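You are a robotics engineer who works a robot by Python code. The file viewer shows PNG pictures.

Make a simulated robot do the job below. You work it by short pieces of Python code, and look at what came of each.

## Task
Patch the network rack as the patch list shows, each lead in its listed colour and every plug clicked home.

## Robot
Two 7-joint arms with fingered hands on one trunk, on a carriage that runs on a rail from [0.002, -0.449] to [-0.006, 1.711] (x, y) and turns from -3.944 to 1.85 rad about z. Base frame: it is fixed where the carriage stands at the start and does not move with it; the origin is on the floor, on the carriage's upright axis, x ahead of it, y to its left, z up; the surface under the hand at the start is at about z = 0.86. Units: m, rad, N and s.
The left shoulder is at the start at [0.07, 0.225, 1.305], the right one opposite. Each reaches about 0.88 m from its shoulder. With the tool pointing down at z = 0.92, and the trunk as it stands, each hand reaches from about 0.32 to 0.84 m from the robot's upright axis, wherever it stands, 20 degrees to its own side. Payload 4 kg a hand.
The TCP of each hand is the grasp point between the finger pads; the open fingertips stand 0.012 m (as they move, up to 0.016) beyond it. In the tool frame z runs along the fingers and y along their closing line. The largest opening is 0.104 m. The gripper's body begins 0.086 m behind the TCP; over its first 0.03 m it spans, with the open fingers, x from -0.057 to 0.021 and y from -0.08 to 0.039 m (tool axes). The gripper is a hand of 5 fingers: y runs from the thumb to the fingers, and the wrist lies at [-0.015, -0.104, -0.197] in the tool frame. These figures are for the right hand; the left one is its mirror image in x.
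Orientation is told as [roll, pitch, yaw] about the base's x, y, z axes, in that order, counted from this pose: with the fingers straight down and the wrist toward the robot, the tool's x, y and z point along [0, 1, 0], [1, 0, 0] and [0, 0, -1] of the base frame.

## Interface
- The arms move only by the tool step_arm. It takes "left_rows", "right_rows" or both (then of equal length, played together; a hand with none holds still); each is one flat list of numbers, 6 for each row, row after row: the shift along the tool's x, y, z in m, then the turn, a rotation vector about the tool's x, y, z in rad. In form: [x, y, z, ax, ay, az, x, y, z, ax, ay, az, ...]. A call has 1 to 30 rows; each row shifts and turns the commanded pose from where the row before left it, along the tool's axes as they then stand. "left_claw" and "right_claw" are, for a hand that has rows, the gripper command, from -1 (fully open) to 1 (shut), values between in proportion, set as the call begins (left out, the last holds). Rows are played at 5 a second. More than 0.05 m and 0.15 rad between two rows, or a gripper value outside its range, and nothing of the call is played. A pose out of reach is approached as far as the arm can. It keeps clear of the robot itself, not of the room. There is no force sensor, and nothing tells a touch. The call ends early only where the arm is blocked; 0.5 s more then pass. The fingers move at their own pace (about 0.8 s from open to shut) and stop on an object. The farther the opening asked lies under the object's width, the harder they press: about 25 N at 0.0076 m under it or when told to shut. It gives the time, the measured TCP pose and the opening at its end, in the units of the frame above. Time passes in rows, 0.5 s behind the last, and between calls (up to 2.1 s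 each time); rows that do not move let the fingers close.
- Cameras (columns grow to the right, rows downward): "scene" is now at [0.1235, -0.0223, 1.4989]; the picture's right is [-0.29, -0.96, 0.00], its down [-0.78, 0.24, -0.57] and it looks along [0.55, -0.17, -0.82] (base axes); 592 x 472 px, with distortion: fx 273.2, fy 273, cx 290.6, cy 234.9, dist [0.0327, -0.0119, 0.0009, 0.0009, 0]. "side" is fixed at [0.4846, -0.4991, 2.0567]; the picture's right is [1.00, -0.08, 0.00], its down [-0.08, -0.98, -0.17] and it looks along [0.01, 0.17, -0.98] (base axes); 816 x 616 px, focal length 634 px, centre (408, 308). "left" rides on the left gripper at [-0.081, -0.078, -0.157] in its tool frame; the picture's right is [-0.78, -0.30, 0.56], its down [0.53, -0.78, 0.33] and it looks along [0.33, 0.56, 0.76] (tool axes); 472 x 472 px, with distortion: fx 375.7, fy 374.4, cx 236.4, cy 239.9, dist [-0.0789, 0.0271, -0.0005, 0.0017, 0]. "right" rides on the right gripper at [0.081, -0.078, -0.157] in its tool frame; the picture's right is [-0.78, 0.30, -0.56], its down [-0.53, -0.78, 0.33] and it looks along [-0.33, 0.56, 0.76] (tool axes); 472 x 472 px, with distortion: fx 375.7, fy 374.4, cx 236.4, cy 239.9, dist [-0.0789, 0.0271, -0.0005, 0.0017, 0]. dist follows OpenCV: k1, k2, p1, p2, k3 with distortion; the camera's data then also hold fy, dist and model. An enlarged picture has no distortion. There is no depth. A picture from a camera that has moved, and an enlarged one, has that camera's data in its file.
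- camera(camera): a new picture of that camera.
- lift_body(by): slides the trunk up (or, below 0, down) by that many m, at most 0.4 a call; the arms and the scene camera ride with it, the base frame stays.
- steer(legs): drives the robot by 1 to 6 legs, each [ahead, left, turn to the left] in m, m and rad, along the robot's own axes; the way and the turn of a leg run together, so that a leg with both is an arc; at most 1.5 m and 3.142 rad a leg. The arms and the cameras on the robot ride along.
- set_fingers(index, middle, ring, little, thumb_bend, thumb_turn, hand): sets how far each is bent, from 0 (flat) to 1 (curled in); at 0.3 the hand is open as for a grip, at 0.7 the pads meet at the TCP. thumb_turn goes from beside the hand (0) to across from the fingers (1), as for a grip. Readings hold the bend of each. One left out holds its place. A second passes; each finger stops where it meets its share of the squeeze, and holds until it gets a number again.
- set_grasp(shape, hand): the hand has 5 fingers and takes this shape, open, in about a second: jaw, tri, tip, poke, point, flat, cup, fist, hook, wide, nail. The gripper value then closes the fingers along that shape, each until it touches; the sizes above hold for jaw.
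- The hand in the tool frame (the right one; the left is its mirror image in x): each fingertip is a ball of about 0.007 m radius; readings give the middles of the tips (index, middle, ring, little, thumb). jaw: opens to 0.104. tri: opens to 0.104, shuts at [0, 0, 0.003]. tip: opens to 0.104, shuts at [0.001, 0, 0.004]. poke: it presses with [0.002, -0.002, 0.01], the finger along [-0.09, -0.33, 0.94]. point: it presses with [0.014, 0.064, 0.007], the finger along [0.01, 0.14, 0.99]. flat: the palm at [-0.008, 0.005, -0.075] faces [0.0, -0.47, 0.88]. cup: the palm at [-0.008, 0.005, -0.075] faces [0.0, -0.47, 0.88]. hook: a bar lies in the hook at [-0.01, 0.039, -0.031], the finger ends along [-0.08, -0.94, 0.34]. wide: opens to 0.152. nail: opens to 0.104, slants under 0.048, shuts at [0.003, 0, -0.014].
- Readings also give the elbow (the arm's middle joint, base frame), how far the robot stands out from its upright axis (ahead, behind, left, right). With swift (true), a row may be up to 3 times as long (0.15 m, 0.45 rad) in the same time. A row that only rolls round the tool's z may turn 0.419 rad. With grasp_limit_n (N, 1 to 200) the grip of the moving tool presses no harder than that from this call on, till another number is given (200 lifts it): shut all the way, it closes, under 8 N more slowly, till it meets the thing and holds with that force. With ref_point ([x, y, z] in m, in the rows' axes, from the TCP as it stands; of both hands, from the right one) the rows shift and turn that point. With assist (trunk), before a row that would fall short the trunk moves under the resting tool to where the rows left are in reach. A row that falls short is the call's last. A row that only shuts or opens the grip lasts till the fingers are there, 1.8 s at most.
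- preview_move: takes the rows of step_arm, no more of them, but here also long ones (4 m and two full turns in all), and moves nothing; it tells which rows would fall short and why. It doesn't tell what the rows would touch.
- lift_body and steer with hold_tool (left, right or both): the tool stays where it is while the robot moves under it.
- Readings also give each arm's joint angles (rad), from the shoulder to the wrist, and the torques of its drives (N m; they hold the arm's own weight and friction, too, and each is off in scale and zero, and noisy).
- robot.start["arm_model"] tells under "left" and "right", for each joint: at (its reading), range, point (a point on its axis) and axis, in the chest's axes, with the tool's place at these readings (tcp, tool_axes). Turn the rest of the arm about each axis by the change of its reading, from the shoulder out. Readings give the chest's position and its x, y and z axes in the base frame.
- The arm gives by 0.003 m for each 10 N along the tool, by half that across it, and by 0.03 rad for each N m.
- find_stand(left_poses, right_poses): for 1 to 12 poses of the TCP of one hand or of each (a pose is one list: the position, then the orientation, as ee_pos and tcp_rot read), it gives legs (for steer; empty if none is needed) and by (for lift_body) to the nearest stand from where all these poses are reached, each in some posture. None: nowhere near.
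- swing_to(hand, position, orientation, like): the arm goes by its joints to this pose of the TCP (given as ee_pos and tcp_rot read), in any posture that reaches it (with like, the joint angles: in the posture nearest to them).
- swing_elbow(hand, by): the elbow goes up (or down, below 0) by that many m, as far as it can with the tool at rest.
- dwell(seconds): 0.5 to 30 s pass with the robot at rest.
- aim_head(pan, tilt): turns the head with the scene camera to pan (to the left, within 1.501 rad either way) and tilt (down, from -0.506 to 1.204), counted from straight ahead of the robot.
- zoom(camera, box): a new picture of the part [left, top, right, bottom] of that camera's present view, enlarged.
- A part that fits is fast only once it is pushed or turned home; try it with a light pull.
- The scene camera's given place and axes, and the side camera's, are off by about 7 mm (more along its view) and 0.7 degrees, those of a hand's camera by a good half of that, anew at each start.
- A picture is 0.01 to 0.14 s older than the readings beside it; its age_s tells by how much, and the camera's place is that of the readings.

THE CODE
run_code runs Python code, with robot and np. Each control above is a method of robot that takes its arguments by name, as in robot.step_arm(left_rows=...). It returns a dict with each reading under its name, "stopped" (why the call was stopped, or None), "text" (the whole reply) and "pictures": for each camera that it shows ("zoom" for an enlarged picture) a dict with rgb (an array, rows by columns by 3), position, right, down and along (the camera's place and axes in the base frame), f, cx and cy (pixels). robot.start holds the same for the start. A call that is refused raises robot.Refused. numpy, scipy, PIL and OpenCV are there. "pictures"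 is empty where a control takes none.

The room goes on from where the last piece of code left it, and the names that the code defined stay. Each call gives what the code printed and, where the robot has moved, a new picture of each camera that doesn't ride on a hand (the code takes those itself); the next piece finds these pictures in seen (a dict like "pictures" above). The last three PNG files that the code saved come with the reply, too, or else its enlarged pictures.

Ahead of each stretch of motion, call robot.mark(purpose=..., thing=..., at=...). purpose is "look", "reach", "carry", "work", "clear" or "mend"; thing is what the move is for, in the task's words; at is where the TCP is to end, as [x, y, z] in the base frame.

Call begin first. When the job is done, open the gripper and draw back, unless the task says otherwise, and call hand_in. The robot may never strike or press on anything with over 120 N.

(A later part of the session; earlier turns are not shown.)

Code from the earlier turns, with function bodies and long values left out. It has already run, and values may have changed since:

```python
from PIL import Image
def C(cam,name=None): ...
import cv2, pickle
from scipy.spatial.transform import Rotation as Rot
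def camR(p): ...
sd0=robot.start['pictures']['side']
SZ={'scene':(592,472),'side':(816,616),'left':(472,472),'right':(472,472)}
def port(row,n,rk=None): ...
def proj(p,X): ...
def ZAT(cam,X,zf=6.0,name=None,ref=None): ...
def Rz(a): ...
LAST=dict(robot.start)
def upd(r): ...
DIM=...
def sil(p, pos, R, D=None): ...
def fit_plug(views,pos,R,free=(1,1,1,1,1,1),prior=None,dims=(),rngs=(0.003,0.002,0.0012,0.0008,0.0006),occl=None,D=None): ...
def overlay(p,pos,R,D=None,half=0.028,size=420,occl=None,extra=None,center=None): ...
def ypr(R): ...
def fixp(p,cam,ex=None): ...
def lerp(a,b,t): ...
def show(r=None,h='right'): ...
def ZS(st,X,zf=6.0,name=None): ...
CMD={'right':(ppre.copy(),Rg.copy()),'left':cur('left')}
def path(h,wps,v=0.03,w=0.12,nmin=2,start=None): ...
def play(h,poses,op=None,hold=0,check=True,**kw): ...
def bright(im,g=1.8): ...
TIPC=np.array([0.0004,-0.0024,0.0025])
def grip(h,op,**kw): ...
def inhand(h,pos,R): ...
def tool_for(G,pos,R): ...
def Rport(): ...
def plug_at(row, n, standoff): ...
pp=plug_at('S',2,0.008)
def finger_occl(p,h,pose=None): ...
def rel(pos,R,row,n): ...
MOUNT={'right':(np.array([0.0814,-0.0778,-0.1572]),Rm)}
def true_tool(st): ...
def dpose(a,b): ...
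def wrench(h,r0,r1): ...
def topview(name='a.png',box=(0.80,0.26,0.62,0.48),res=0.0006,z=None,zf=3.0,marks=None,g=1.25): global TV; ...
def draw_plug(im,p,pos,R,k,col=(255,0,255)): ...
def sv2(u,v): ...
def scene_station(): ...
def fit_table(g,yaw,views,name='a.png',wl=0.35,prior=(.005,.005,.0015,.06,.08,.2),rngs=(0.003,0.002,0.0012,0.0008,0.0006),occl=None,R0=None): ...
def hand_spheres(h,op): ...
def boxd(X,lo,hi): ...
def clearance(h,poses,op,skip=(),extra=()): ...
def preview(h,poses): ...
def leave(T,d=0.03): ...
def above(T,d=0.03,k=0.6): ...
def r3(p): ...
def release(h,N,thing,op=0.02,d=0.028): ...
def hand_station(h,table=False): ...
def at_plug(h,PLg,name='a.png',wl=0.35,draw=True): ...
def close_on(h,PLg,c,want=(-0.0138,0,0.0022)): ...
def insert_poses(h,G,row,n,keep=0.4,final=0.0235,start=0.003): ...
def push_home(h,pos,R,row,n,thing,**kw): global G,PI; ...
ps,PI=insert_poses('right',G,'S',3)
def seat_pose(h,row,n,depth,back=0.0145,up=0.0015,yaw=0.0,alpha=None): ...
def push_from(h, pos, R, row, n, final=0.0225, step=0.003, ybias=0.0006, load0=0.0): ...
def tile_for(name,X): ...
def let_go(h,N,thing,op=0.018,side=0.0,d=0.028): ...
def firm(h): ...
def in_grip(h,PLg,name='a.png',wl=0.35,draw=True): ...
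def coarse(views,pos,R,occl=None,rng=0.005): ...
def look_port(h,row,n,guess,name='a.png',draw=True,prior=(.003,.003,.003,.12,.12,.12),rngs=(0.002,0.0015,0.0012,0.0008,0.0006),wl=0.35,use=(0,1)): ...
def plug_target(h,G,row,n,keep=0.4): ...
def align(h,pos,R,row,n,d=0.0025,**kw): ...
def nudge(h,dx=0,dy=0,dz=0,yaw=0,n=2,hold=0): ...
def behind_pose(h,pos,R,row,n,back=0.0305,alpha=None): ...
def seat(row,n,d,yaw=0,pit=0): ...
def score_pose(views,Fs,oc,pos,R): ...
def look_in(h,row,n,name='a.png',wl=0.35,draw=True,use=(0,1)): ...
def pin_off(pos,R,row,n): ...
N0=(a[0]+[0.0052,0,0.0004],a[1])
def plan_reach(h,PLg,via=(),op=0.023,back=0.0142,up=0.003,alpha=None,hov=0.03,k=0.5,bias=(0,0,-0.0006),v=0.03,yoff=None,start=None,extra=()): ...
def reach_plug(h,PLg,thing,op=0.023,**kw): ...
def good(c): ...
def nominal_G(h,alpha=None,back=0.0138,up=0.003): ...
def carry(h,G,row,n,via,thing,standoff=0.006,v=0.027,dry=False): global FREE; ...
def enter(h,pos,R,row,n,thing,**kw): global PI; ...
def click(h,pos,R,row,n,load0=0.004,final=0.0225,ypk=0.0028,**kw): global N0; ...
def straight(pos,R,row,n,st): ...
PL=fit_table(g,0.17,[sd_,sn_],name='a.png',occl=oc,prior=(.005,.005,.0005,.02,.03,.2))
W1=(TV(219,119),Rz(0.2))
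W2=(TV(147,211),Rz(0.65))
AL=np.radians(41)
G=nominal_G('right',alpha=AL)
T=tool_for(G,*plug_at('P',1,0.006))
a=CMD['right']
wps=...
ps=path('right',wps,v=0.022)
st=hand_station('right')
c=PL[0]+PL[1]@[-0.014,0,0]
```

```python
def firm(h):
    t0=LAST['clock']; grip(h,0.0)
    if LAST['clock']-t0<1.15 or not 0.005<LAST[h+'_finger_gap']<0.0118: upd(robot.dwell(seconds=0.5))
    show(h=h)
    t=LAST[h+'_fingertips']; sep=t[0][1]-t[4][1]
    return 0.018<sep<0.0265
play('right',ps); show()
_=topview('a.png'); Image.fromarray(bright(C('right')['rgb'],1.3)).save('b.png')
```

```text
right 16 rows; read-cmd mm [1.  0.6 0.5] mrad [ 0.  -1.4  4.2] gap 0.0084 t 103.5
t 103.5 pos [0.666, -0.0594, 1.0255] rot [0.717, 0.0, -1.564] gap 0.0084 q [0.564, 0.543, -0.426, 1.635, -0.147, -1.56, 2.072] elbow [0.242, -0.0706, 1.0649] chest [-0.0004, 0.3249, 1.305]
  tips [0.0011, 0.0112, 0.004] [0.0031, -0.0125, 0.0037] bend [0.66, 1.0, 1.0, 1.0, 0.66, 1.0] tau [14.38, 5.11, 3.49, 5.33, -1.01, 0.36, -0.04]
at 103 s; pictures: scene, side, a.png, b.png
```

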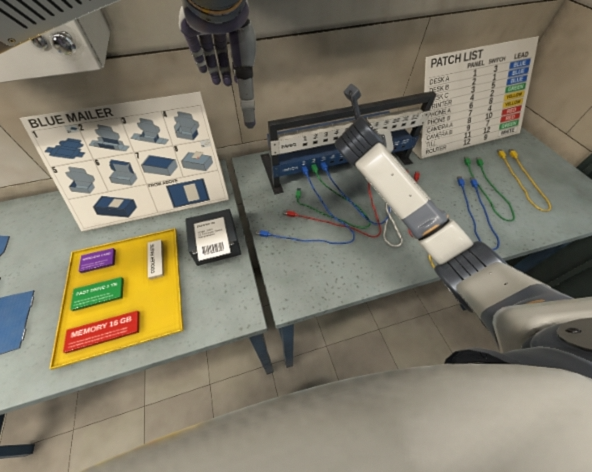

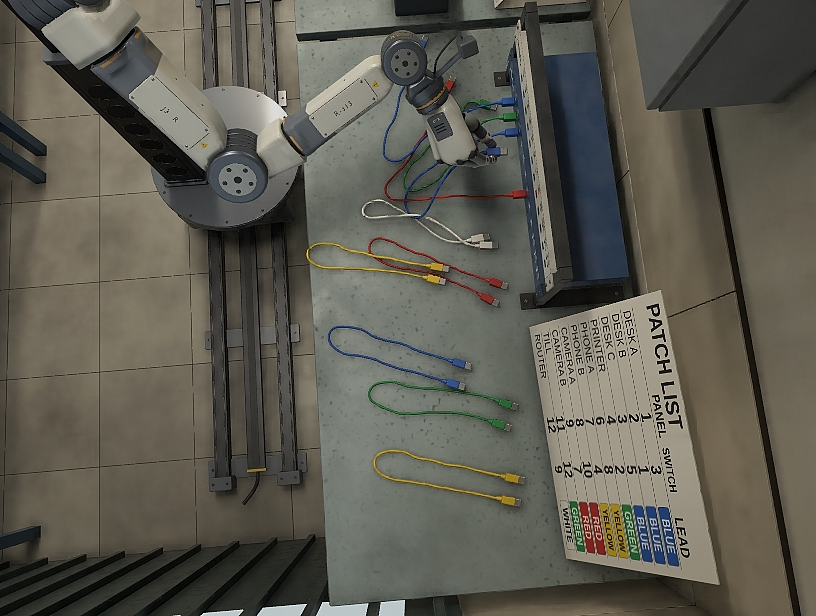

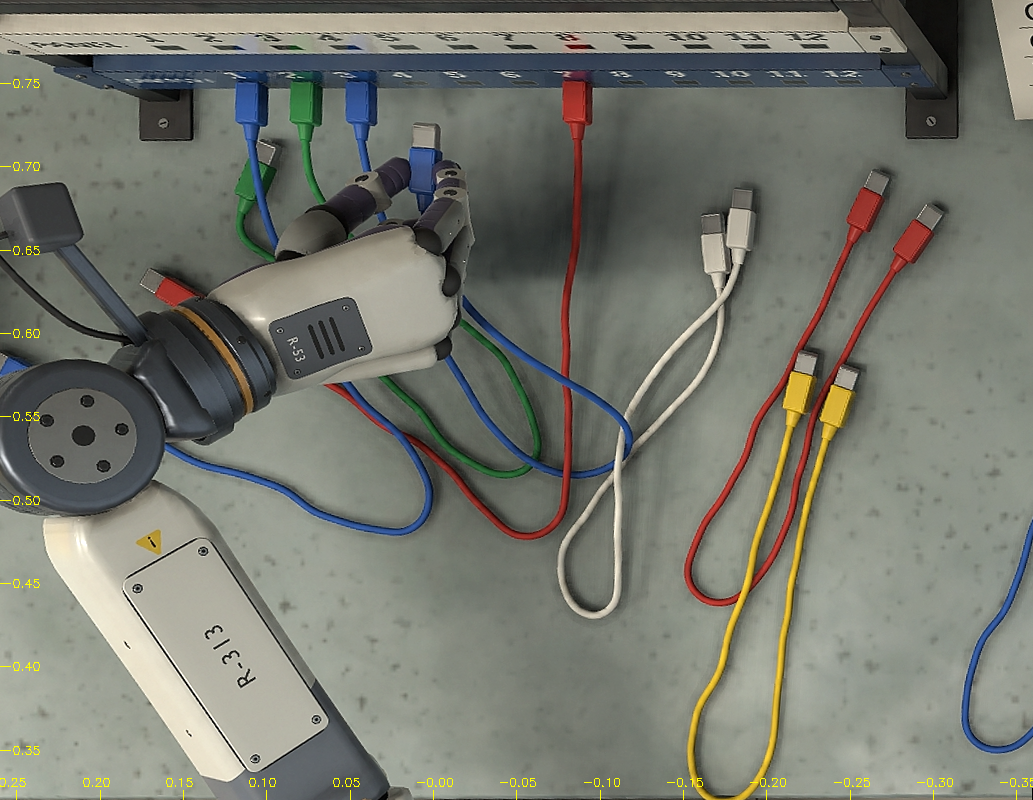

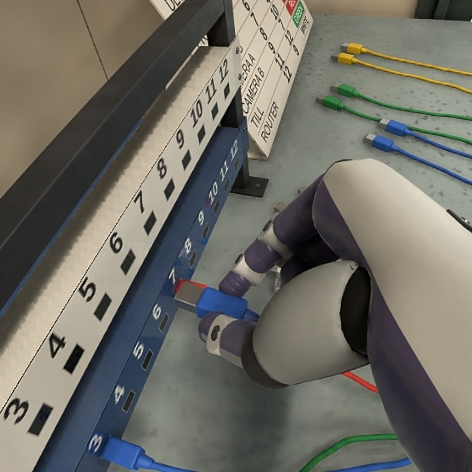

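```python
carry('right',G,'P',1,[((0.675,0.045,1.024),1)],'blue plug to panel port 1',v=0.022)
pos,R,stp=look_port('right','P',1,plug_at('P',1,0.006))
_=topview('b.png')
```

```text
clearance {}
right 9 rows; read-cmd mm [-0.4  0.2  1. ] mrad [ 0.  -1.4  4.2] gap 0.0076 t 105.8
t 105.8 pos [0.7023, 0.0785, 1.0192] rot [0.717, 0.0, -1.564] gap 0.0076 q [0.712, 0.253, -0.602, 1.447, -0.321, -1.663, 2.171] elbow [0.3001, 0.0241, 1.0652] chest [-0.0004, 0.3247, 1.3048]
  tips [0.0011, 0.0112, 0.004] [-0.0002, -0.0116, 0.0025] bend [0.66, 1.0, 1.0, 1.0, 0.67, 1.0] tau [17.08, 1.02, 3.02, 6.12, -1.0, 0.48, -0.12]
P1: ports 16 rms 0.61 | tip mm, ypr deg [-5.11  1.8   3.49] [ 4.5 -8.8  0. ] [(0.62, 79), (0.76, 70)] hand [ 0.73 -0.   -0.  ] [-1.3 -0.8  3.5] pinch [-13.8   2.3   2.4]
at 108 s; pictures: scene, side, a.png, b.png
```

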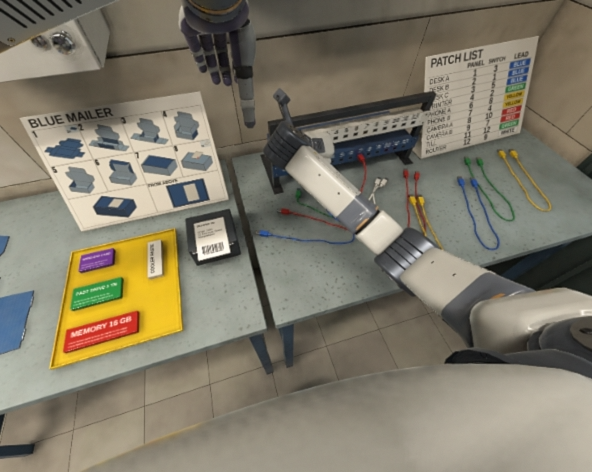

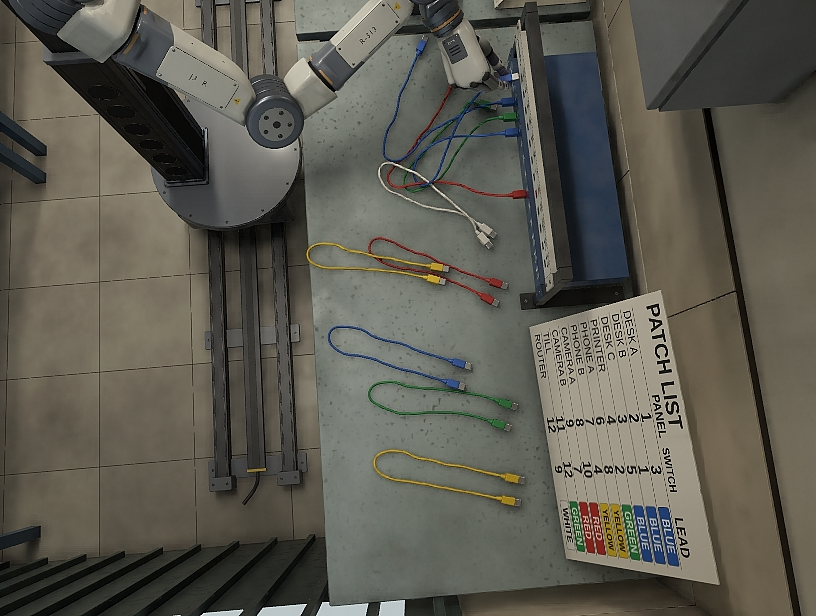

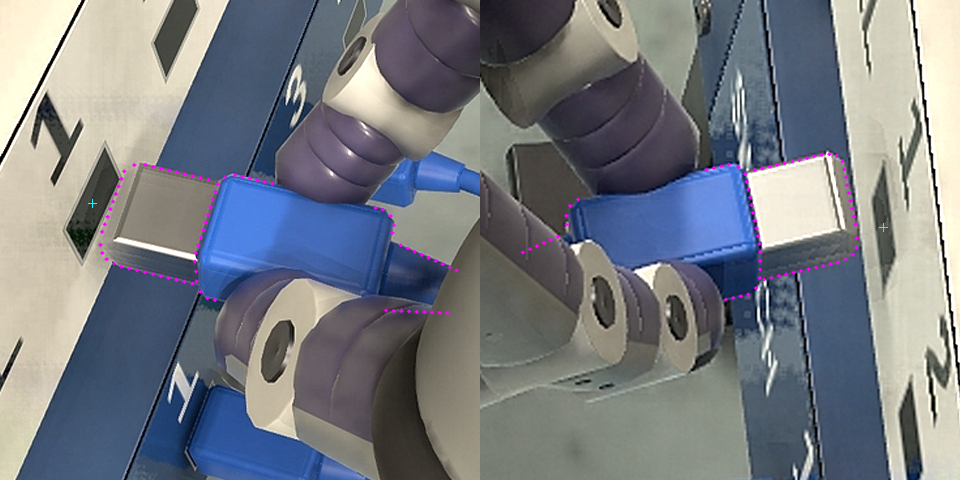

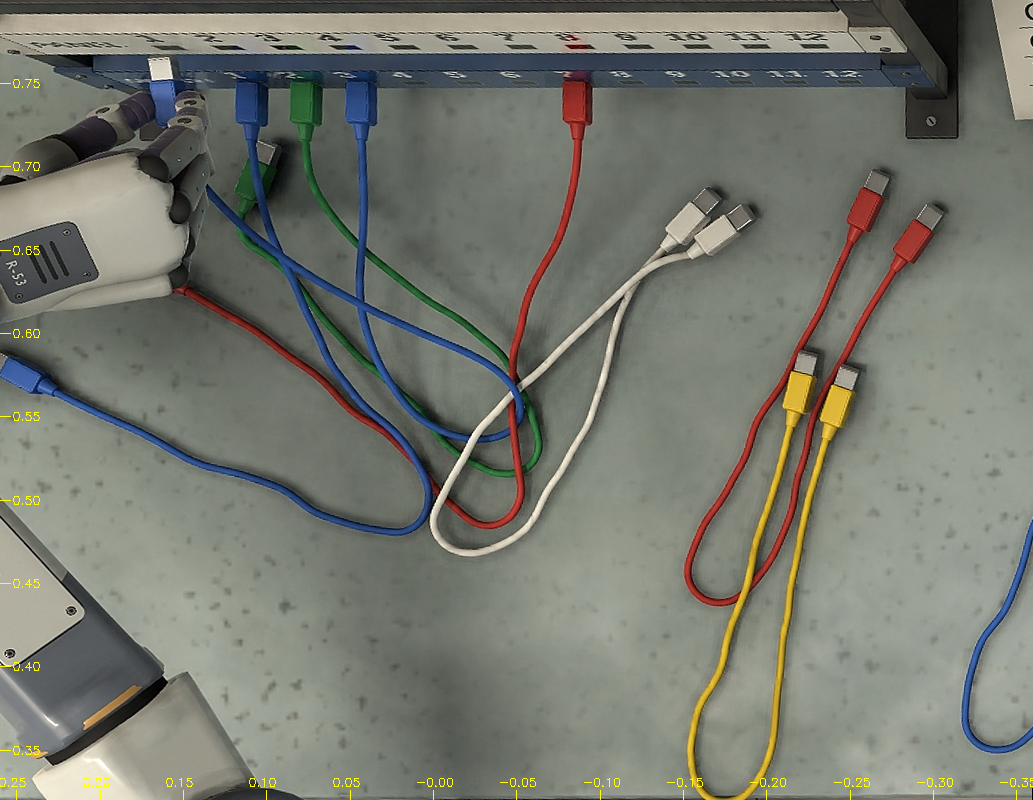

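```python
pos,R,stp=align('right',pos,R,'P',1)
def aligned(pos,R,row,n,tol=1.3):
    t,a=rel(pos,R,row,n); return abs(t[1])<tol and abs(t[2])<tol and abs(a[0])<3 and abs(a[1])<4.5 and abs(a[2])<5
print(aligned(pos,R,'P',1))
```

```text
right 3 rows; read-cmd mm [-0.4 -0.3  0.9] mrad [-0.7 -4.6  0.9] gap 0.008 t 111.3
P1: ports 15 rms 0.85 | tip mm, ypr deg [-2.05 -0.14  4.55] [  0.2 -12.8   6.5] [(0.94, 66), (0.79, 68)] hand [0.65 0.37 0.53] [ 0.9 -7.3  1.5] pinch [-14.3   3.3   3.1]
False
at 112 s; pictures: scene, side, a.png
```

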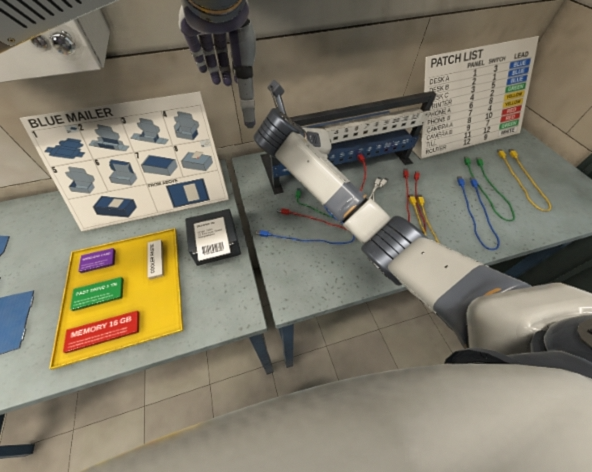

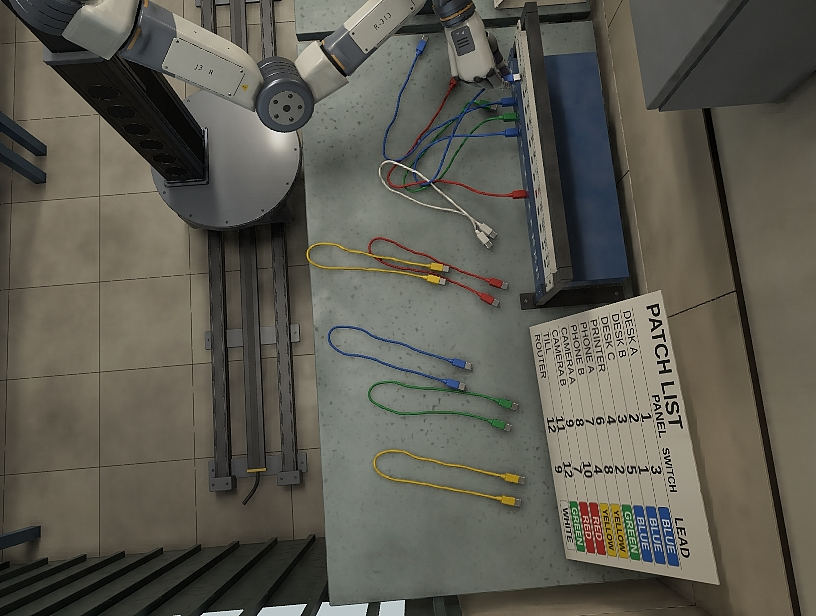

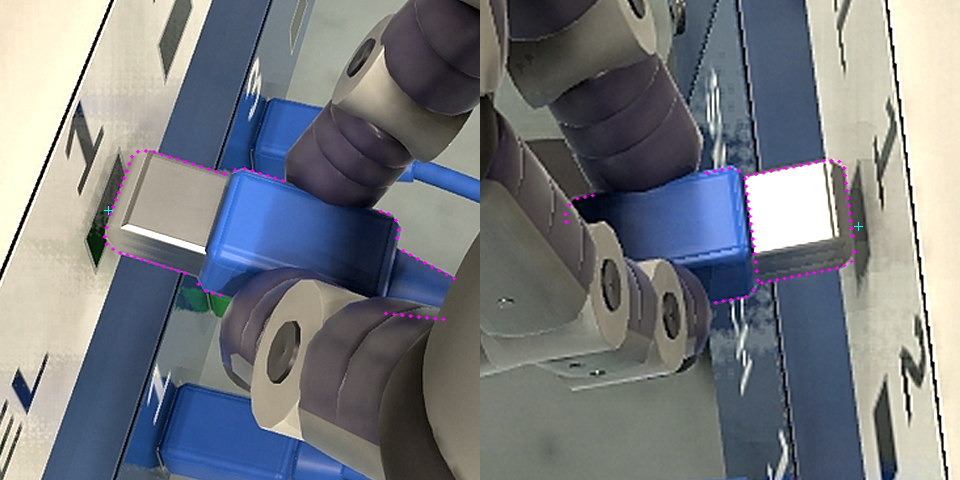

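```python
def plug_target(h,G,row,n,dpitch=None):
    Q=Rport(); y,pt,rl=ypr(Q.T@CMD[h][1]@G[1])
    k=pt if dpitch is None else pt+dpitch
    Rp=Q@Rot.from_euler('ZYX',[0 if abs(y)>np.radians(1) else y,k,rl if abs(rl)<np.radians(2.0) else np.sign(rl)*np.radians(1.0)]).as_matrix()
    def P(d,dz=0.0,dy=0.0):
        lev=float(np.clip((-d-0.0018)/0.0045,0,1)); a=np.array([DIM['Ln']*(1-lev)-0.0138*lev,0,0])
        c=np.array([-0.0138,0,0])
        # pinch point: first set by the tip on the axis, then itself on the axis
        p1=Q@[-d-0.0005*abs(k)/0.2,0,0]+Rp@(c-[DIM['Ln'],0,0]); p2=Q@[-d-DIM['Ln']-0.0138,0,0]
        return tool_for(G,port(row,n)+p1*(1-lev)+p2*lev+Q@[0,dy,dz]-Rp@c,Rp)
    return P,Rp
pos,R,stp=align('right',pos,R,'P',1,d=0.002,prior=(.003,.003,.003,.12,.2,.12))
```

```text
right 3 rows; read-cmd mm [ 1.4 -1.   2.2] mrad [-0.2  1.   2.6] gap 0.0083 t 115.5
P1: ports 15 rms 0.72 | tip mm, ypr deg [-2.31 -0.95  2.5 ] [ -2.4 -17.    3.9] [(0.91, 66), (0.73, 49)] hand [0.61 0.55 0.44] [1.6 1.1 2.1] pinch [-15.2   3.3   2.6]
at 116 s; pictures: scene, side, a.png
```

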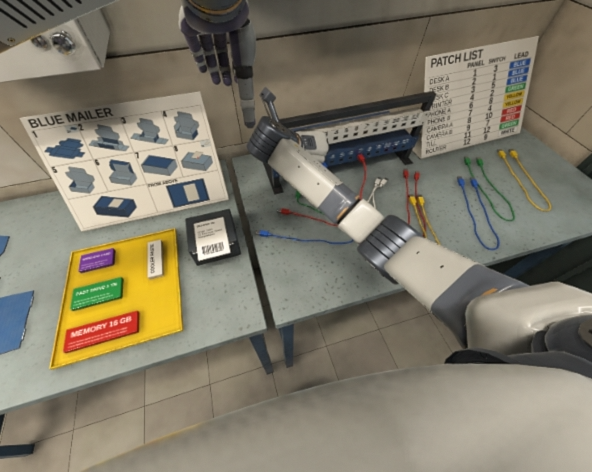

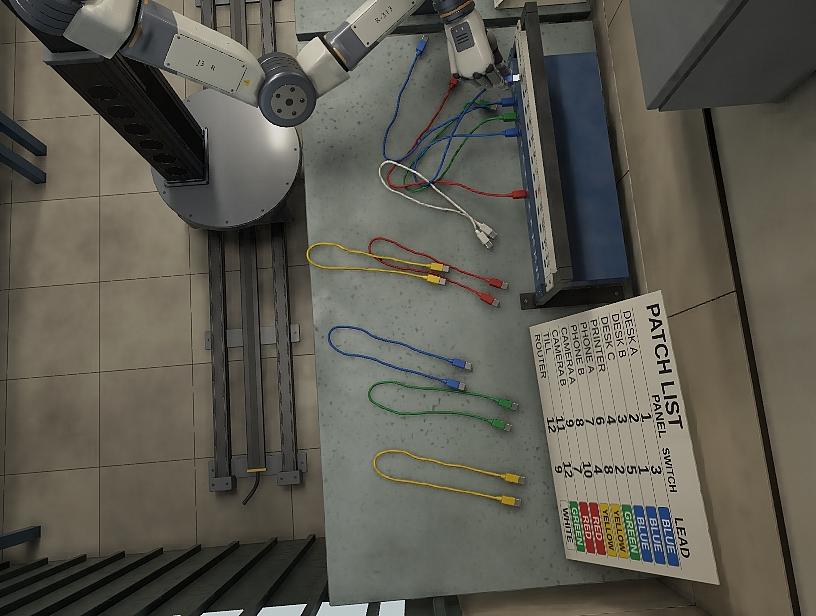

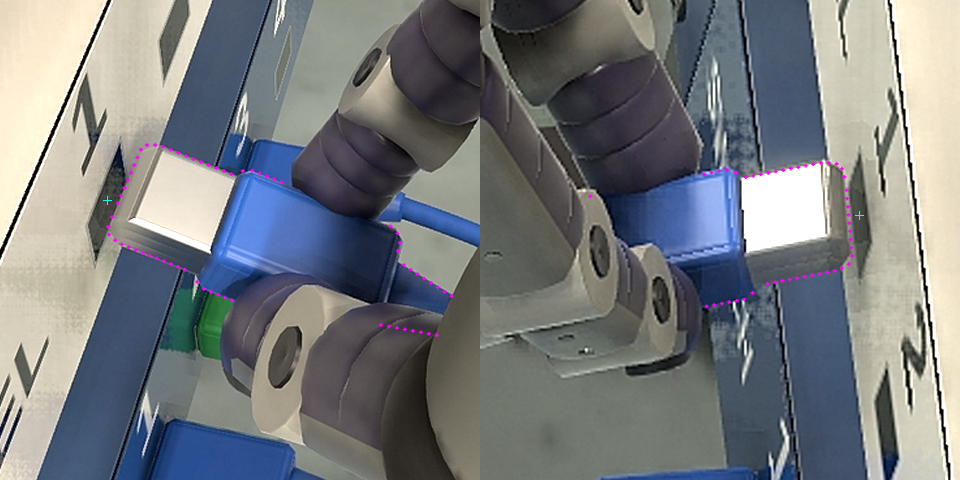

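```python
def Zt(cam,box):
    r=robot.zoom(camera=cam,box=list(box)); p=r['pictures']['zoom']; p['t']=r.get('clock'); return p
def zbox(cam,q,X,zf):
    u,v=proj(q,X)[0]; W,H=SZ[cam]; w,h=W/zf,H/zf; l=min(max(u-w/2,0),W-w);t=min(max(v-h/2,0),H-h)
    return [int(round(l)),int(round(t)),int(round(l+w)),int(round(t+h))]
def cam_guess(h):
    P,Q=CMD[h]; m,Rm_=MOUNT[h]; p=dict(robot.start['pictures'][h]); p['position']=P+Q@m; p['right'],p['down'],p['along']=(Q@Rm_).T
    return fixp(p,h)
def two_views(h,c):
    a=Zt(h,zbox(h,cam_guess(h),c,3.0)); b=Zt('side',zbox('side',fixp(sd0,'side'),c,6))
    st=hand_station(h)
    return [fixp(a,h,st.get('ex')),fixp(b,'side')],st
def look_port(h,row,n,guess,name='a.png',draw=True,prior=(.003,.003,.003,.12,.3,.1),rngs=(0.002,0.0015,0.0012,0.0008,0.0006),wl=0.35,use=(0,1),pits=(3,0,-4,-8,-12)):
    c=guess[0]+guess[1]@[-0.003,0,0]; vw,st=two_views(h,c)
    for p in vw: p['wl']=wl
    T=true_tool(st); oc=[finger_occl(p,h,T) for p in vw]; v2=[vw[i] for i in use]; o2=[oc[i] for i in use]
    best=None; piv=guess[0]+guess[1]@[-0.0138,0,0]
    for dp in pits:
        R0=guess[1]@Rot.from_euler('y',np.radians(dp)).as_matrix(); g=coarse(v2,piv+R0@[0.0138,0,0],R0,occl=o2)
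        pos,R,D,info,sd=fit_plug(v2,g,R0,occl=o2,prior=prior,rngs=rngs); sc=sum(a for a,b in info)
        if best is None or sc>best[0]: best=(sc,pos,R,info)
    sc,pos,R,info=best; m=np.array([1 if h=='right' else -1,1,1]); st['t']=vw[0]['t']
    print(f'{row}{n} t={st["t"]},{vw[1]["t"]}: ports',len(st['ports']),'rms',st['rms'],'| tip mm, ypr deg',*rel(pos,R,row,n),info,'hand',dpose(T,CMD[h])[0],'pinch',np.round(R.T@(T[0]+T[1]@(TIPC*m)-pos)*1e3,1))
    if draw: Image.fromarray(np.hstack([overlay(p,pos,R,size=480,half=0.032,center=c,extra=[port(row,n)],occl=o) for p,o in zip(vw,oc)])).save(name)
    st['views']=vw
    return pos,R,st
def crept(pos,R,ang):
    piv=pos+R@[-0.0142,0,0.0027]; R2=R@Rot.from_euler('y',ang).as_matrix(); return piv-R2@[-0.0142,0,0.0027],R2
def enter(h,pos,R,row,n,thing,dpitch=0.0,back=0.0,lead=2,**kw):
    global PI
    G=inhand(h,pos,R); PI,Rp=plug_target(h,G,row,n,dpitch); s=1 if h=='right' else -1
    a=CMD[h]; first=PI(0.002); ps=[lerp(a,first,(i+1)/lead) for i in range(lead)]
    ps+=[PI(-0.0005),PI(-0.0028),PI(-0.0045,-0.0002),PI(-0.0065,-0.0007,s*0.0003),PI(-0.0085,-0.0012,s*0.0006),PI(-0.010,-0.0015,s*0.0008)]
    if back:
        m=np.array([s,1,1]); k=[0,0,0,0.2,0.6,1.0]
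        for i in range(6):
            p,Q=ps[lead+i]; c=p+Q@(TIPC*m); Q2=Rot.from_rotvec(-Rport()[:,1]*back*k[i]).as_matrix()@Q; ps[lead+i]=(c-Q2@(TIPC*m),Q2)
    print('clearance',clearance(h,[first,ps[-3],(ps[-1][0]+[0.003,0,0.001],ps[-1][1])],0.008))
    robot.mark(purpose='work',thing=thing,at=r3(PI(-0.0129)[0]))
    play(h,ps,check=False)
    return look_in(h,row,n,**kw)
p0=np.degrees(ypr(R)[1]); t0=115.8
pos,R,stp=look_port('right','P',1,(pos,R),pits=(0,-3),name='b.png')
p1=np.degrees(ypr(R)[1]); rate=float(np.clip((p1-p0)/(stp['t']-t0),-1.5,0))
now=robot.zoom(camera='side',box=[400,50,536,153])['clock']
ang=rate*(now-stp['t']+0.3)+1.0*min(rate*1.6,-1.0); print('rate',rate,'now',now,'extra creep',ang)
pp=crept(pos,R,np.radians(ang)); dp=np.radians(min(14,-(p1+ang)-7))
pos,R,sti=enter('right',*pp,'P',1,'push the blue plug into panel port 1',dpitch=dp,back=np.radians(7),lead=3,name='a.png')
```

```text
P1 t=None,None: ports 15 rms 0.8 | tip mm, ypr deg [-2.22 -0.05  3.17] [ -1.3 -17.9   1.5] [(0.83, 65), (0.78, 49)] hand [0.74 0.06 0.34] pinch [-15.3   2.3   2.4]
Traceback (most recent call last):
  File "code82", line 45, in <module>
    p1=np.degrees(ypr(R)[1]); rate=float(np.clip((p1-p0)/(stp['t']-t0),-1.5,0))
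                                                          ~~~~~~~~^~~
TypeError: unsupported operand type(s) for -: 'NoneType' and 'float'
at 119 s; pictures: b.png
```

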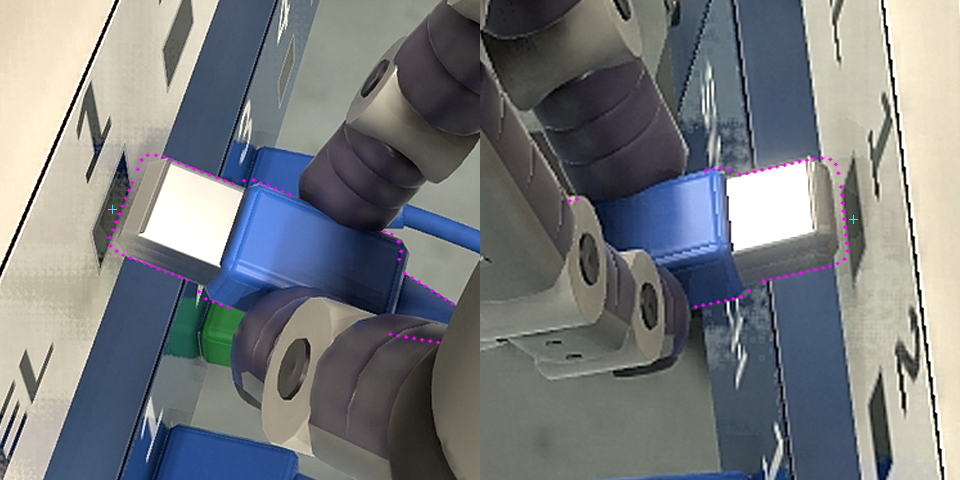

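```python
def _samples(p,pos,R,D=None,step=0.001,occl=None):
    S=sil(p,pos,R,D); sc=p['f']/((pos-p['position'])@camR(p)[:,2]); out=[]
    camu=(np.array(p['position'])-pos)@R; P32={k:v[0].astype(np.float32) for k,v in S.items()}
    for k,(uv,h,r) in S.items():
        c=uv.mean(0)
        for i in range(len(uv)):
            a,b=uv[i],uv[(i+1)%len(uv)]; Ls=np.linalg.norm(b-a)
            if Ls<0.0012*sc: continue
            n=np.array([(b-a)[1],-(b-a)[0]])/Ls
            if n@(a-c)<0: n=-n
            m=max(1,int(Ls/sc/step))
            for t in (np.arange(m)+.5)/m:
                q=a+(b-a)*t; tag=k; ok=True
                for k2 in S:
                    if k2==k: continue
                    if cv2.pointPolygonTest(P32[k2],(float(q[0]),float(q[1])),True)>-0.0005*sc:
                        if k=='body' and k2=='nose' and camu[0]<0: tag='bodynose'
                        elif k=='nose' and k2=='body' and camu[0]>=0: tag='bodynose'
                        else: ok=False
                if ok and occl is not None and occl(q): ok=False
                if ok: out.append((k,h[i],h[(i+1)%len(uv)],t,n,q,tag))
    return out,sc
vw=stp['views']; oc=[finger_occl(p,'right',true_tool(stp)) for p in vw]
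for dp_ in (0,-3):
    g_=crept(pos-R@[0.0012,0,0],R,np.radians(dp_))
    p_,R_,D,info,sd=fit_plug(vw,*g_,occl=oc,prior=(.003,.003,.003,.12,.3,.1),rngs=(0.0015,0.001,0.0008,0.0006)); print(rel(p_,R_,'P',1),info)
Image.fromarray(np.hstack([overlay(p,p_,R_,size=480,half=0.03,extra=[port('P',1)],occl=o) for p,o in zip(vw,oc)])).save('a.png')
r=robot.camera(camera='side'); print([k for k in r],r['text'])
```

```text
(array([-3.4 , -0.08,  3.01]), array([ -1.3, -18.9,   2.6])) [(0.91, 75), (0.9, 62)]
(array([-3.4 , -0.08,  3.02]), array([ -1.3, -18.9,   2.8])) [(0.91, 75), (0.89, 62)]
['stopped', 'text', 'taken', 'pictures'] taken
at 122 s; pictures: a.png
```

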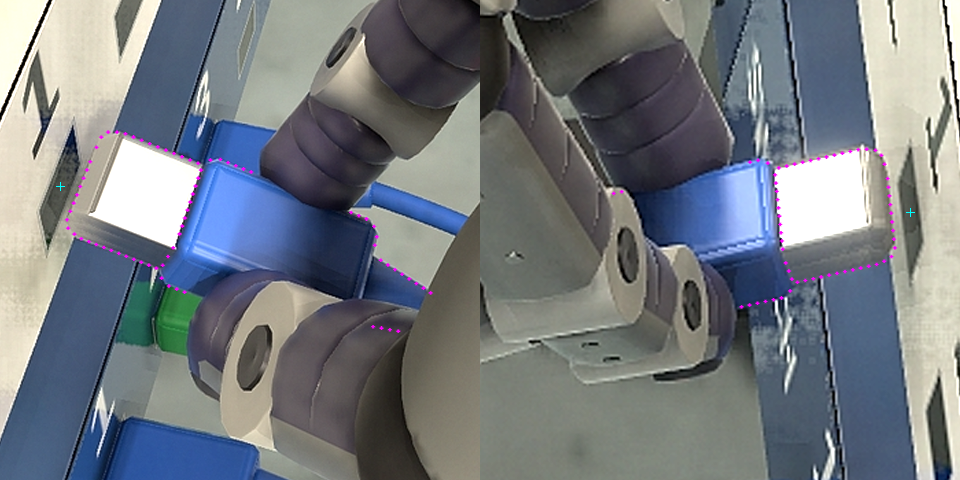

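```python
pos,R,stp=look_port('right','P',1,crept(p_,R_,np.radians(-1.5)),pits=(0,),name='b.png',rngs=(0.0015,0.001,0.0008,0.0006))
p1=np.degrees(ypr(R)[1]); ang=-2.2
pp=crept(pos,R,np.radians(ang)); dp=np.radians(min(15,-(p1+ang)-7)); print(p1,np.degrees(dp))
pos,R,sti=enter('right',*pp,'P',1,'push the blue plug into panel port 1',dpitch=dp,back=np.radians(6),lead=3,name='a.png')
```

```text
P1 t=None,None: ports 15 rms 0.77 | tip mm, ypr deg [-3.37  0.38  5.18] [ -0.5 -24.    1.6] [(0.89, 73), (0.84, 62)] hand [0.63 0.45 0.67] pinch [-14.5   2.7   3.4]
-24.02396347727297 14.999999999999998
clearance {'panel': (6.2, 2, 6)}
right 9 rows; read-cmd mm [-1.9 -1.8  2.4] mrad [-0.3  5.4  4. ] gap 0.0078 t 126.6
P1 in: tip,ypr [ 2.61  0.71 -0.56] [ 2.3 -2.5 -0.1] [(0.71, 58), (0.9, 31)] ports 0 hand [-0.9   0.26  0.64] force [5.5 3.1 1.3] index u,w [-9.5  4.1] thumb u,w [-10.8   1.9]
at 128 s; pictures: scene, side, b.png, a.png
```

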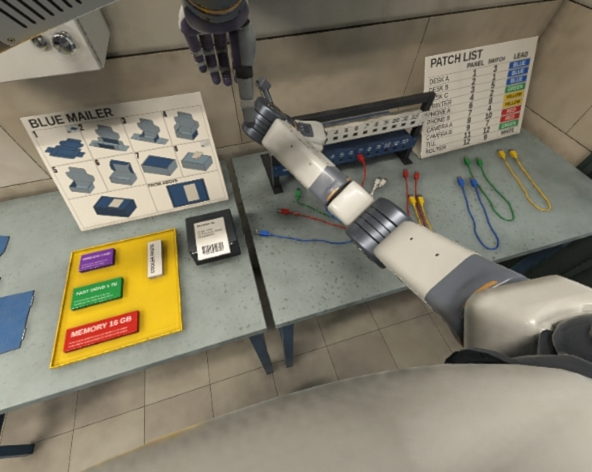

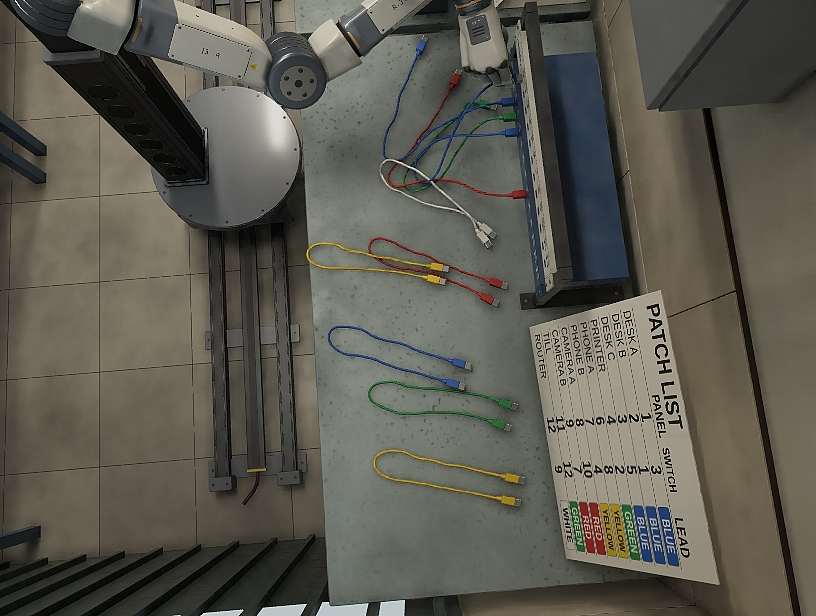

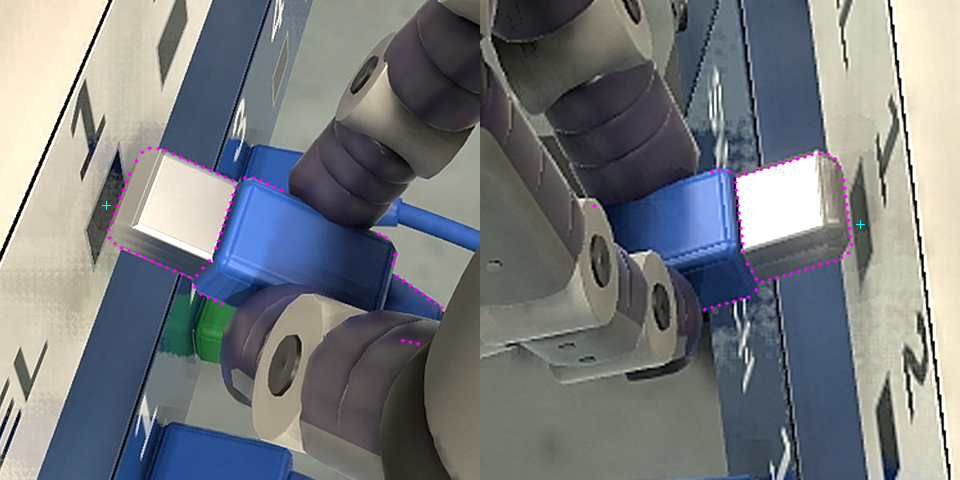

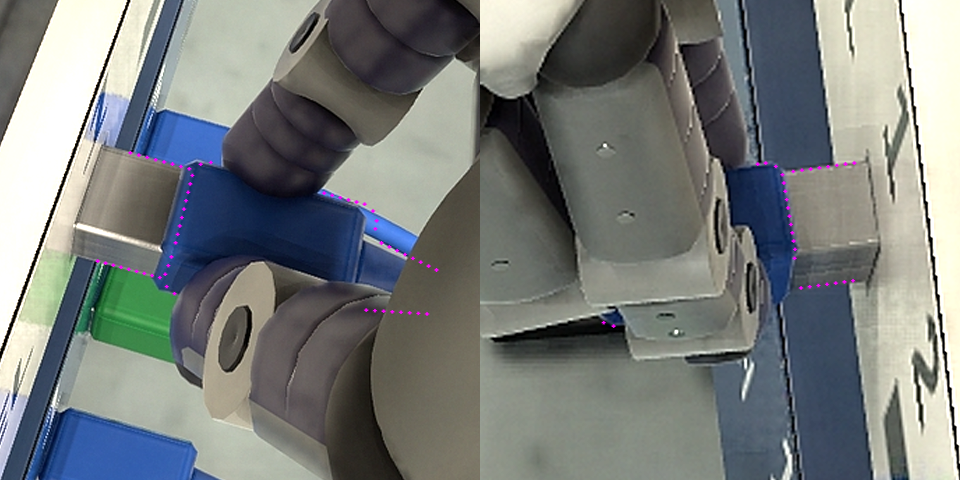

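```python
def nudge(h,dx=0,dy=0,dz=0,yaw=0,tilt=0,n=2,hold=0):
    a=CMD[h]; m=np.array([1 if h=='right' else -1,1,1]); c=a[0]+a[1]@(TIPC*m); R2=Rz(yaw)@Rot.from_rotvec([0,-tilt,0]).as_matrix()@a[1]
    b=(c+np.array([dx,dy,dz])-R2@(TIPC*m),R2)
    play(h,[lerp(a,b,(i+1)/n) for i in range(n)],check=False,hold=hold)
def tilt_of(h): z=CMD[h][1][:,2]; return np.degrees(np.arctan2(np.hypot(z[0],z[1]),-z[2]))
print(tilt_of('right'))
nudge('right',dx=0.005,dy=0.0008,dz=0.0002,tilt=np.radians(8),n=5); show()
pos,R,sti=look_in('right','P',1)
```

```text
26.886556369582216
right 5 rows; read-cmd mm [-3.9  1.   1.5] mrad [0.8 8.2 5.7] gap 0.0078 t 131.2
t 131.2 pos [0.7177, 0.0815, 1.0198] rot [0.588, -0.101, -1.659] gap 0.0078 q [0.855, 0.152, -0.649, 1.19, -0.363, -1.763, 2.142] elbow [0.3346, 0.0561, 1.0941] chest [-0.003, 0.3249, 1.3054]
  tips [0.0006, 0.0103, 0.0028] [0.0023, -0.0111, 0.0031] bend [0.67, 1.0, 1.0, 1.0, 0.66, 1.0] tau [21.24, 0.75, 2.29, 6.75, -2.03, 1.8, 0.28]
P1 in: tip,ypr [ 6.53 -0.6   0.09] [-7.5 -1.3  0.3] [(0.79, 42), (0.86, 29)] ports 11 hand [-3.55  0.4  -0.46] force [7.6 0.3 2.5] index u,w [-10.6   2.7] thumb u,w [-9.9  1.1]
at 131 s; pictures: scene, side, a.png
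```

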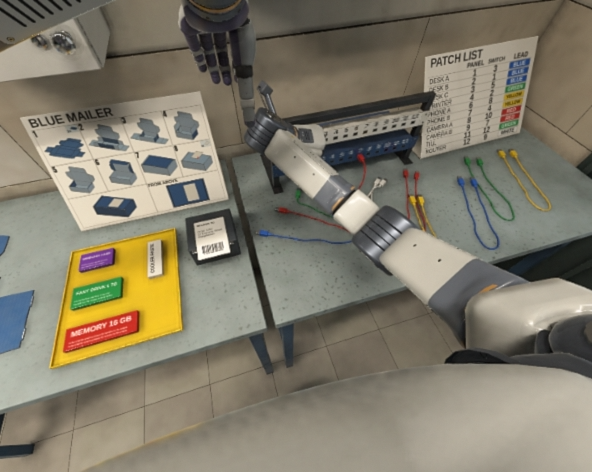

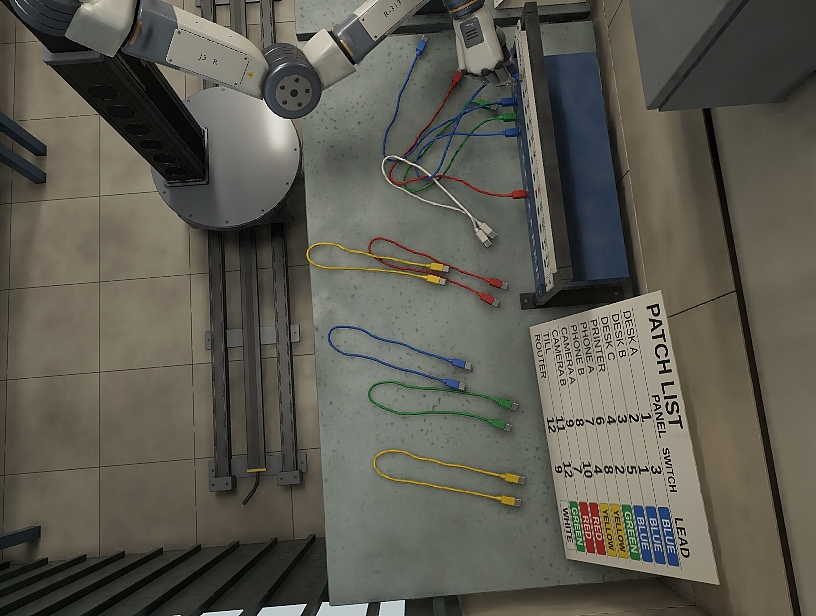

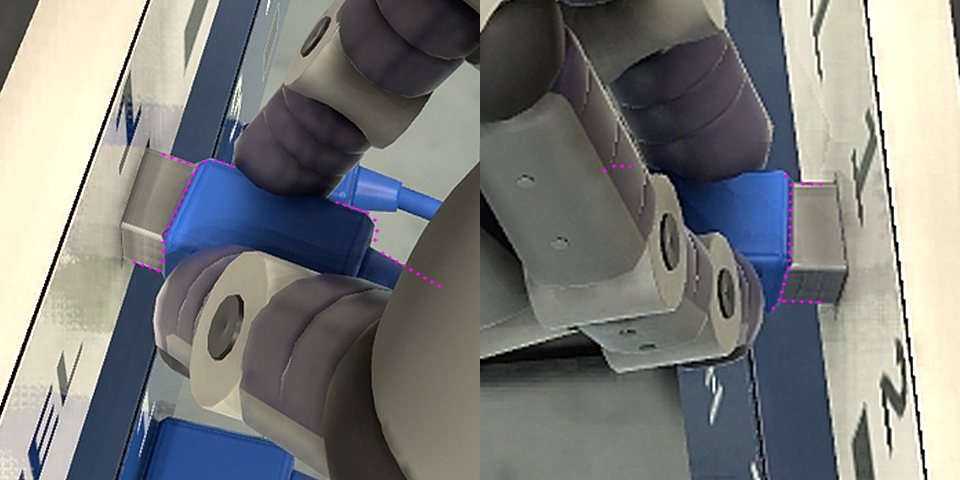

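```python
pin=pin_off(pos,R,'P',1); print(pin*1e3)
nudge('right',dx=-0.002,dy=-0.0030,dz=0.0006,n=2)
pos,R,sti=look_in('right','P',1,name='a.png')
```

```text
[-20.6282   2.9811  -0.5559]
right 2 rows; read-cmd mm [-1.   2.   0.6] mrad [-1.5  4.4  8.1] gap 0.0081 t 131.9
P1 in: tip,ypr [ 6.72 -0.4   0.06] [-5.1 -1.9  0. ] [(0.72, 43), (0.83, 29)] ports 11 hand [-1.49  2.49 -0.53] force [ 4.3 -2.2  3.1] index u,w [-11.    3.5] thumb u,w [-10.6   1.3]
at 132 s; pictures: scene, side, a.png
```

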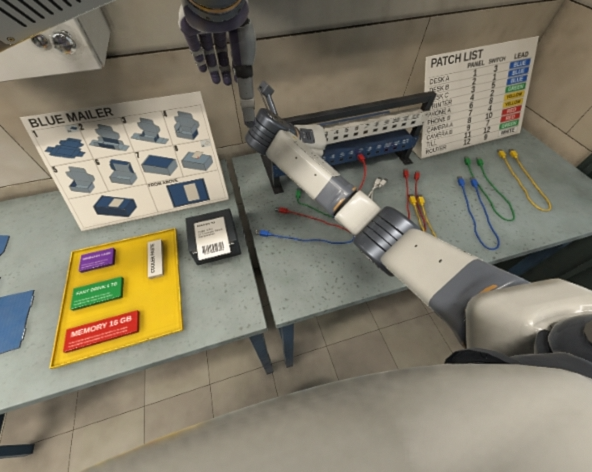

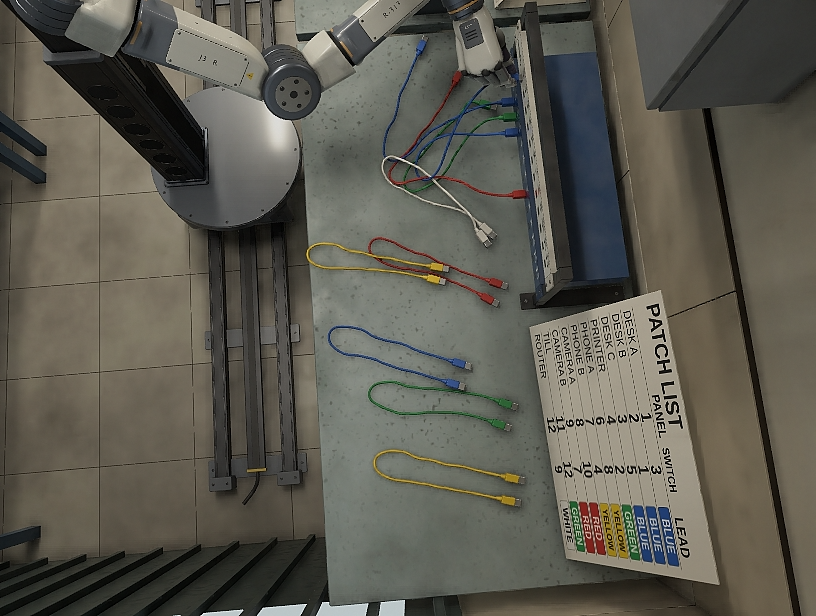

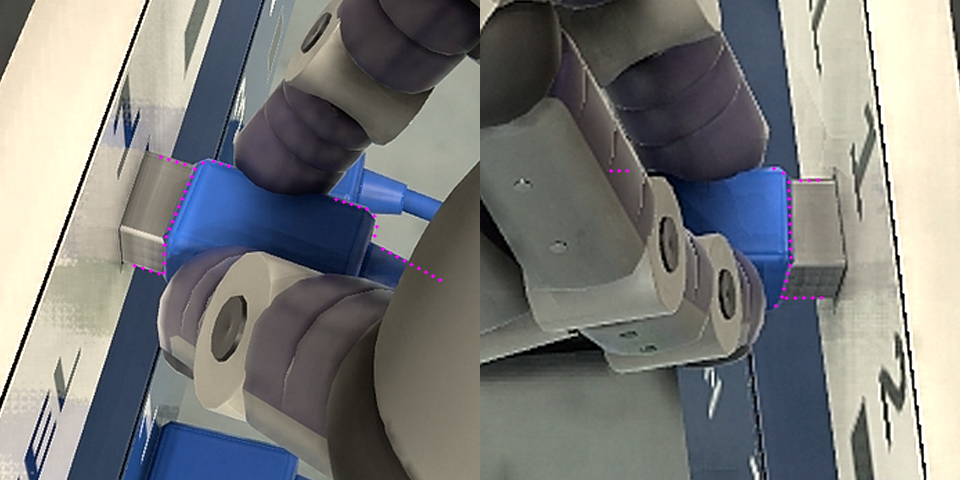

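```python
a=CMD['right']
play('right',[(a[0]+[dx,dy,dz],a[1]) for dx,dy,dz in((0.0,-0.0016,0.0004),(0.0025,-0.0014,0.0),(0.005,-0.0008,-0.0005),(0.0075,-0.0003,-0.001))],check=False)
pos,R,sti=look_in('right','P',1,name='a.png')
```

```text
right 4 rows; read-cmd mm [-5.8  0.   1.7] mrad [0.5 4.2 6.1] gap 0.0082 t 133.0
P1 in: tip,ypr [8.02 0.06 0.08] [ 1.5 -0.4 -0.4] [(0.66, 50), (0.87, 23)] ports 11 hand [-5.79  0.72  1.  ] force [14.  -1.   0.1] index u,w [-10.4   3.3] thumb u,w [-9.6  0.9]
at 133 s; pictures: scene, side, a.png
```

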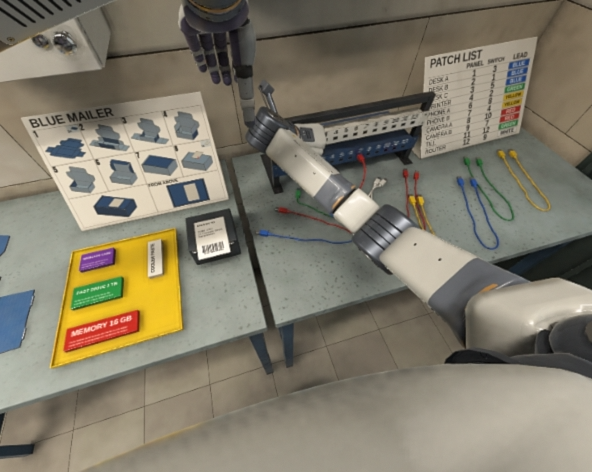

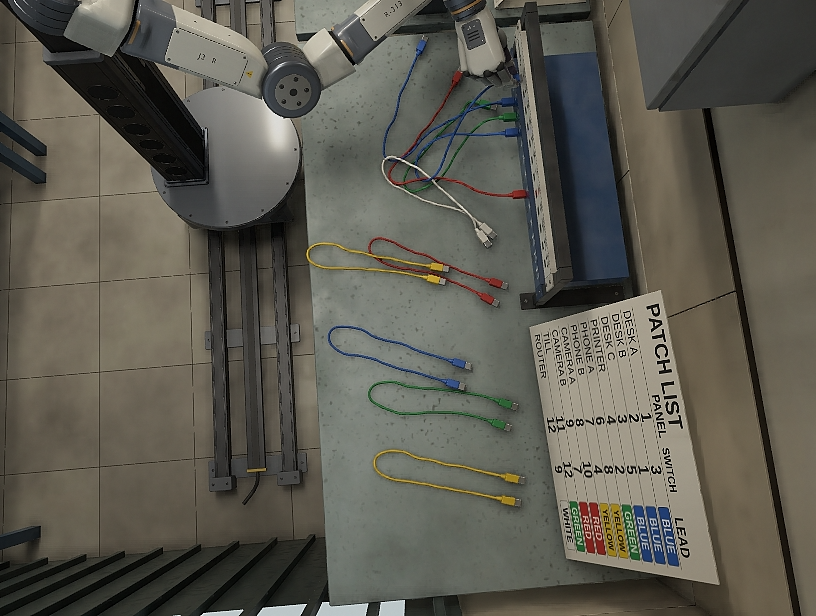

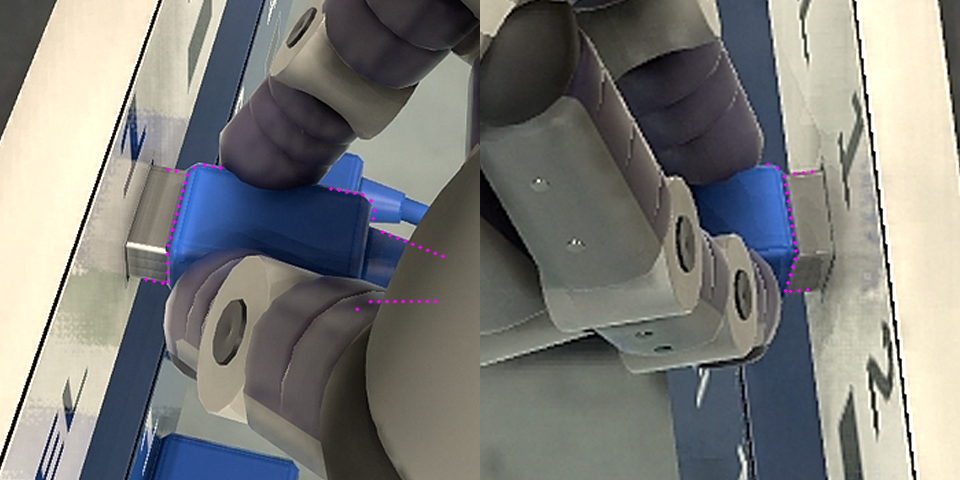

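```python
a=CMD['right']; N0=(a[0]+[-0.0012,0.0,0.0014],a[1])
play('right',[(a[0]+[dx,dy,dz],a[1]) for dx,dy,dz in((0.002,0.0012,-0.0002),(0.0045,0.0019,-0.0005),(0.007,0.002,-0.0006))],check=False)
pos,R,sti=look_in('right','P',1,name='a.png')
```

```text
right 3 rows; read-cmd mm [-8.2 -0.6  3. ] mrad [0.8 8.2 1.7] gap 0.0082 t 134.2
P1 in: tip,ypr [12.81  0.11  0.  ] [ 0.2 -0.3 -0.1] [(0.64, 45), (0.88, 17)] ports 11 hand [-7.48 -0.19  1.9 ] force [19.   1.   0.1] index u,w [-9.7  3.7] thumb u,w [-9.3  1.1]
at 134 s; pictures: scene, side, a.png
```

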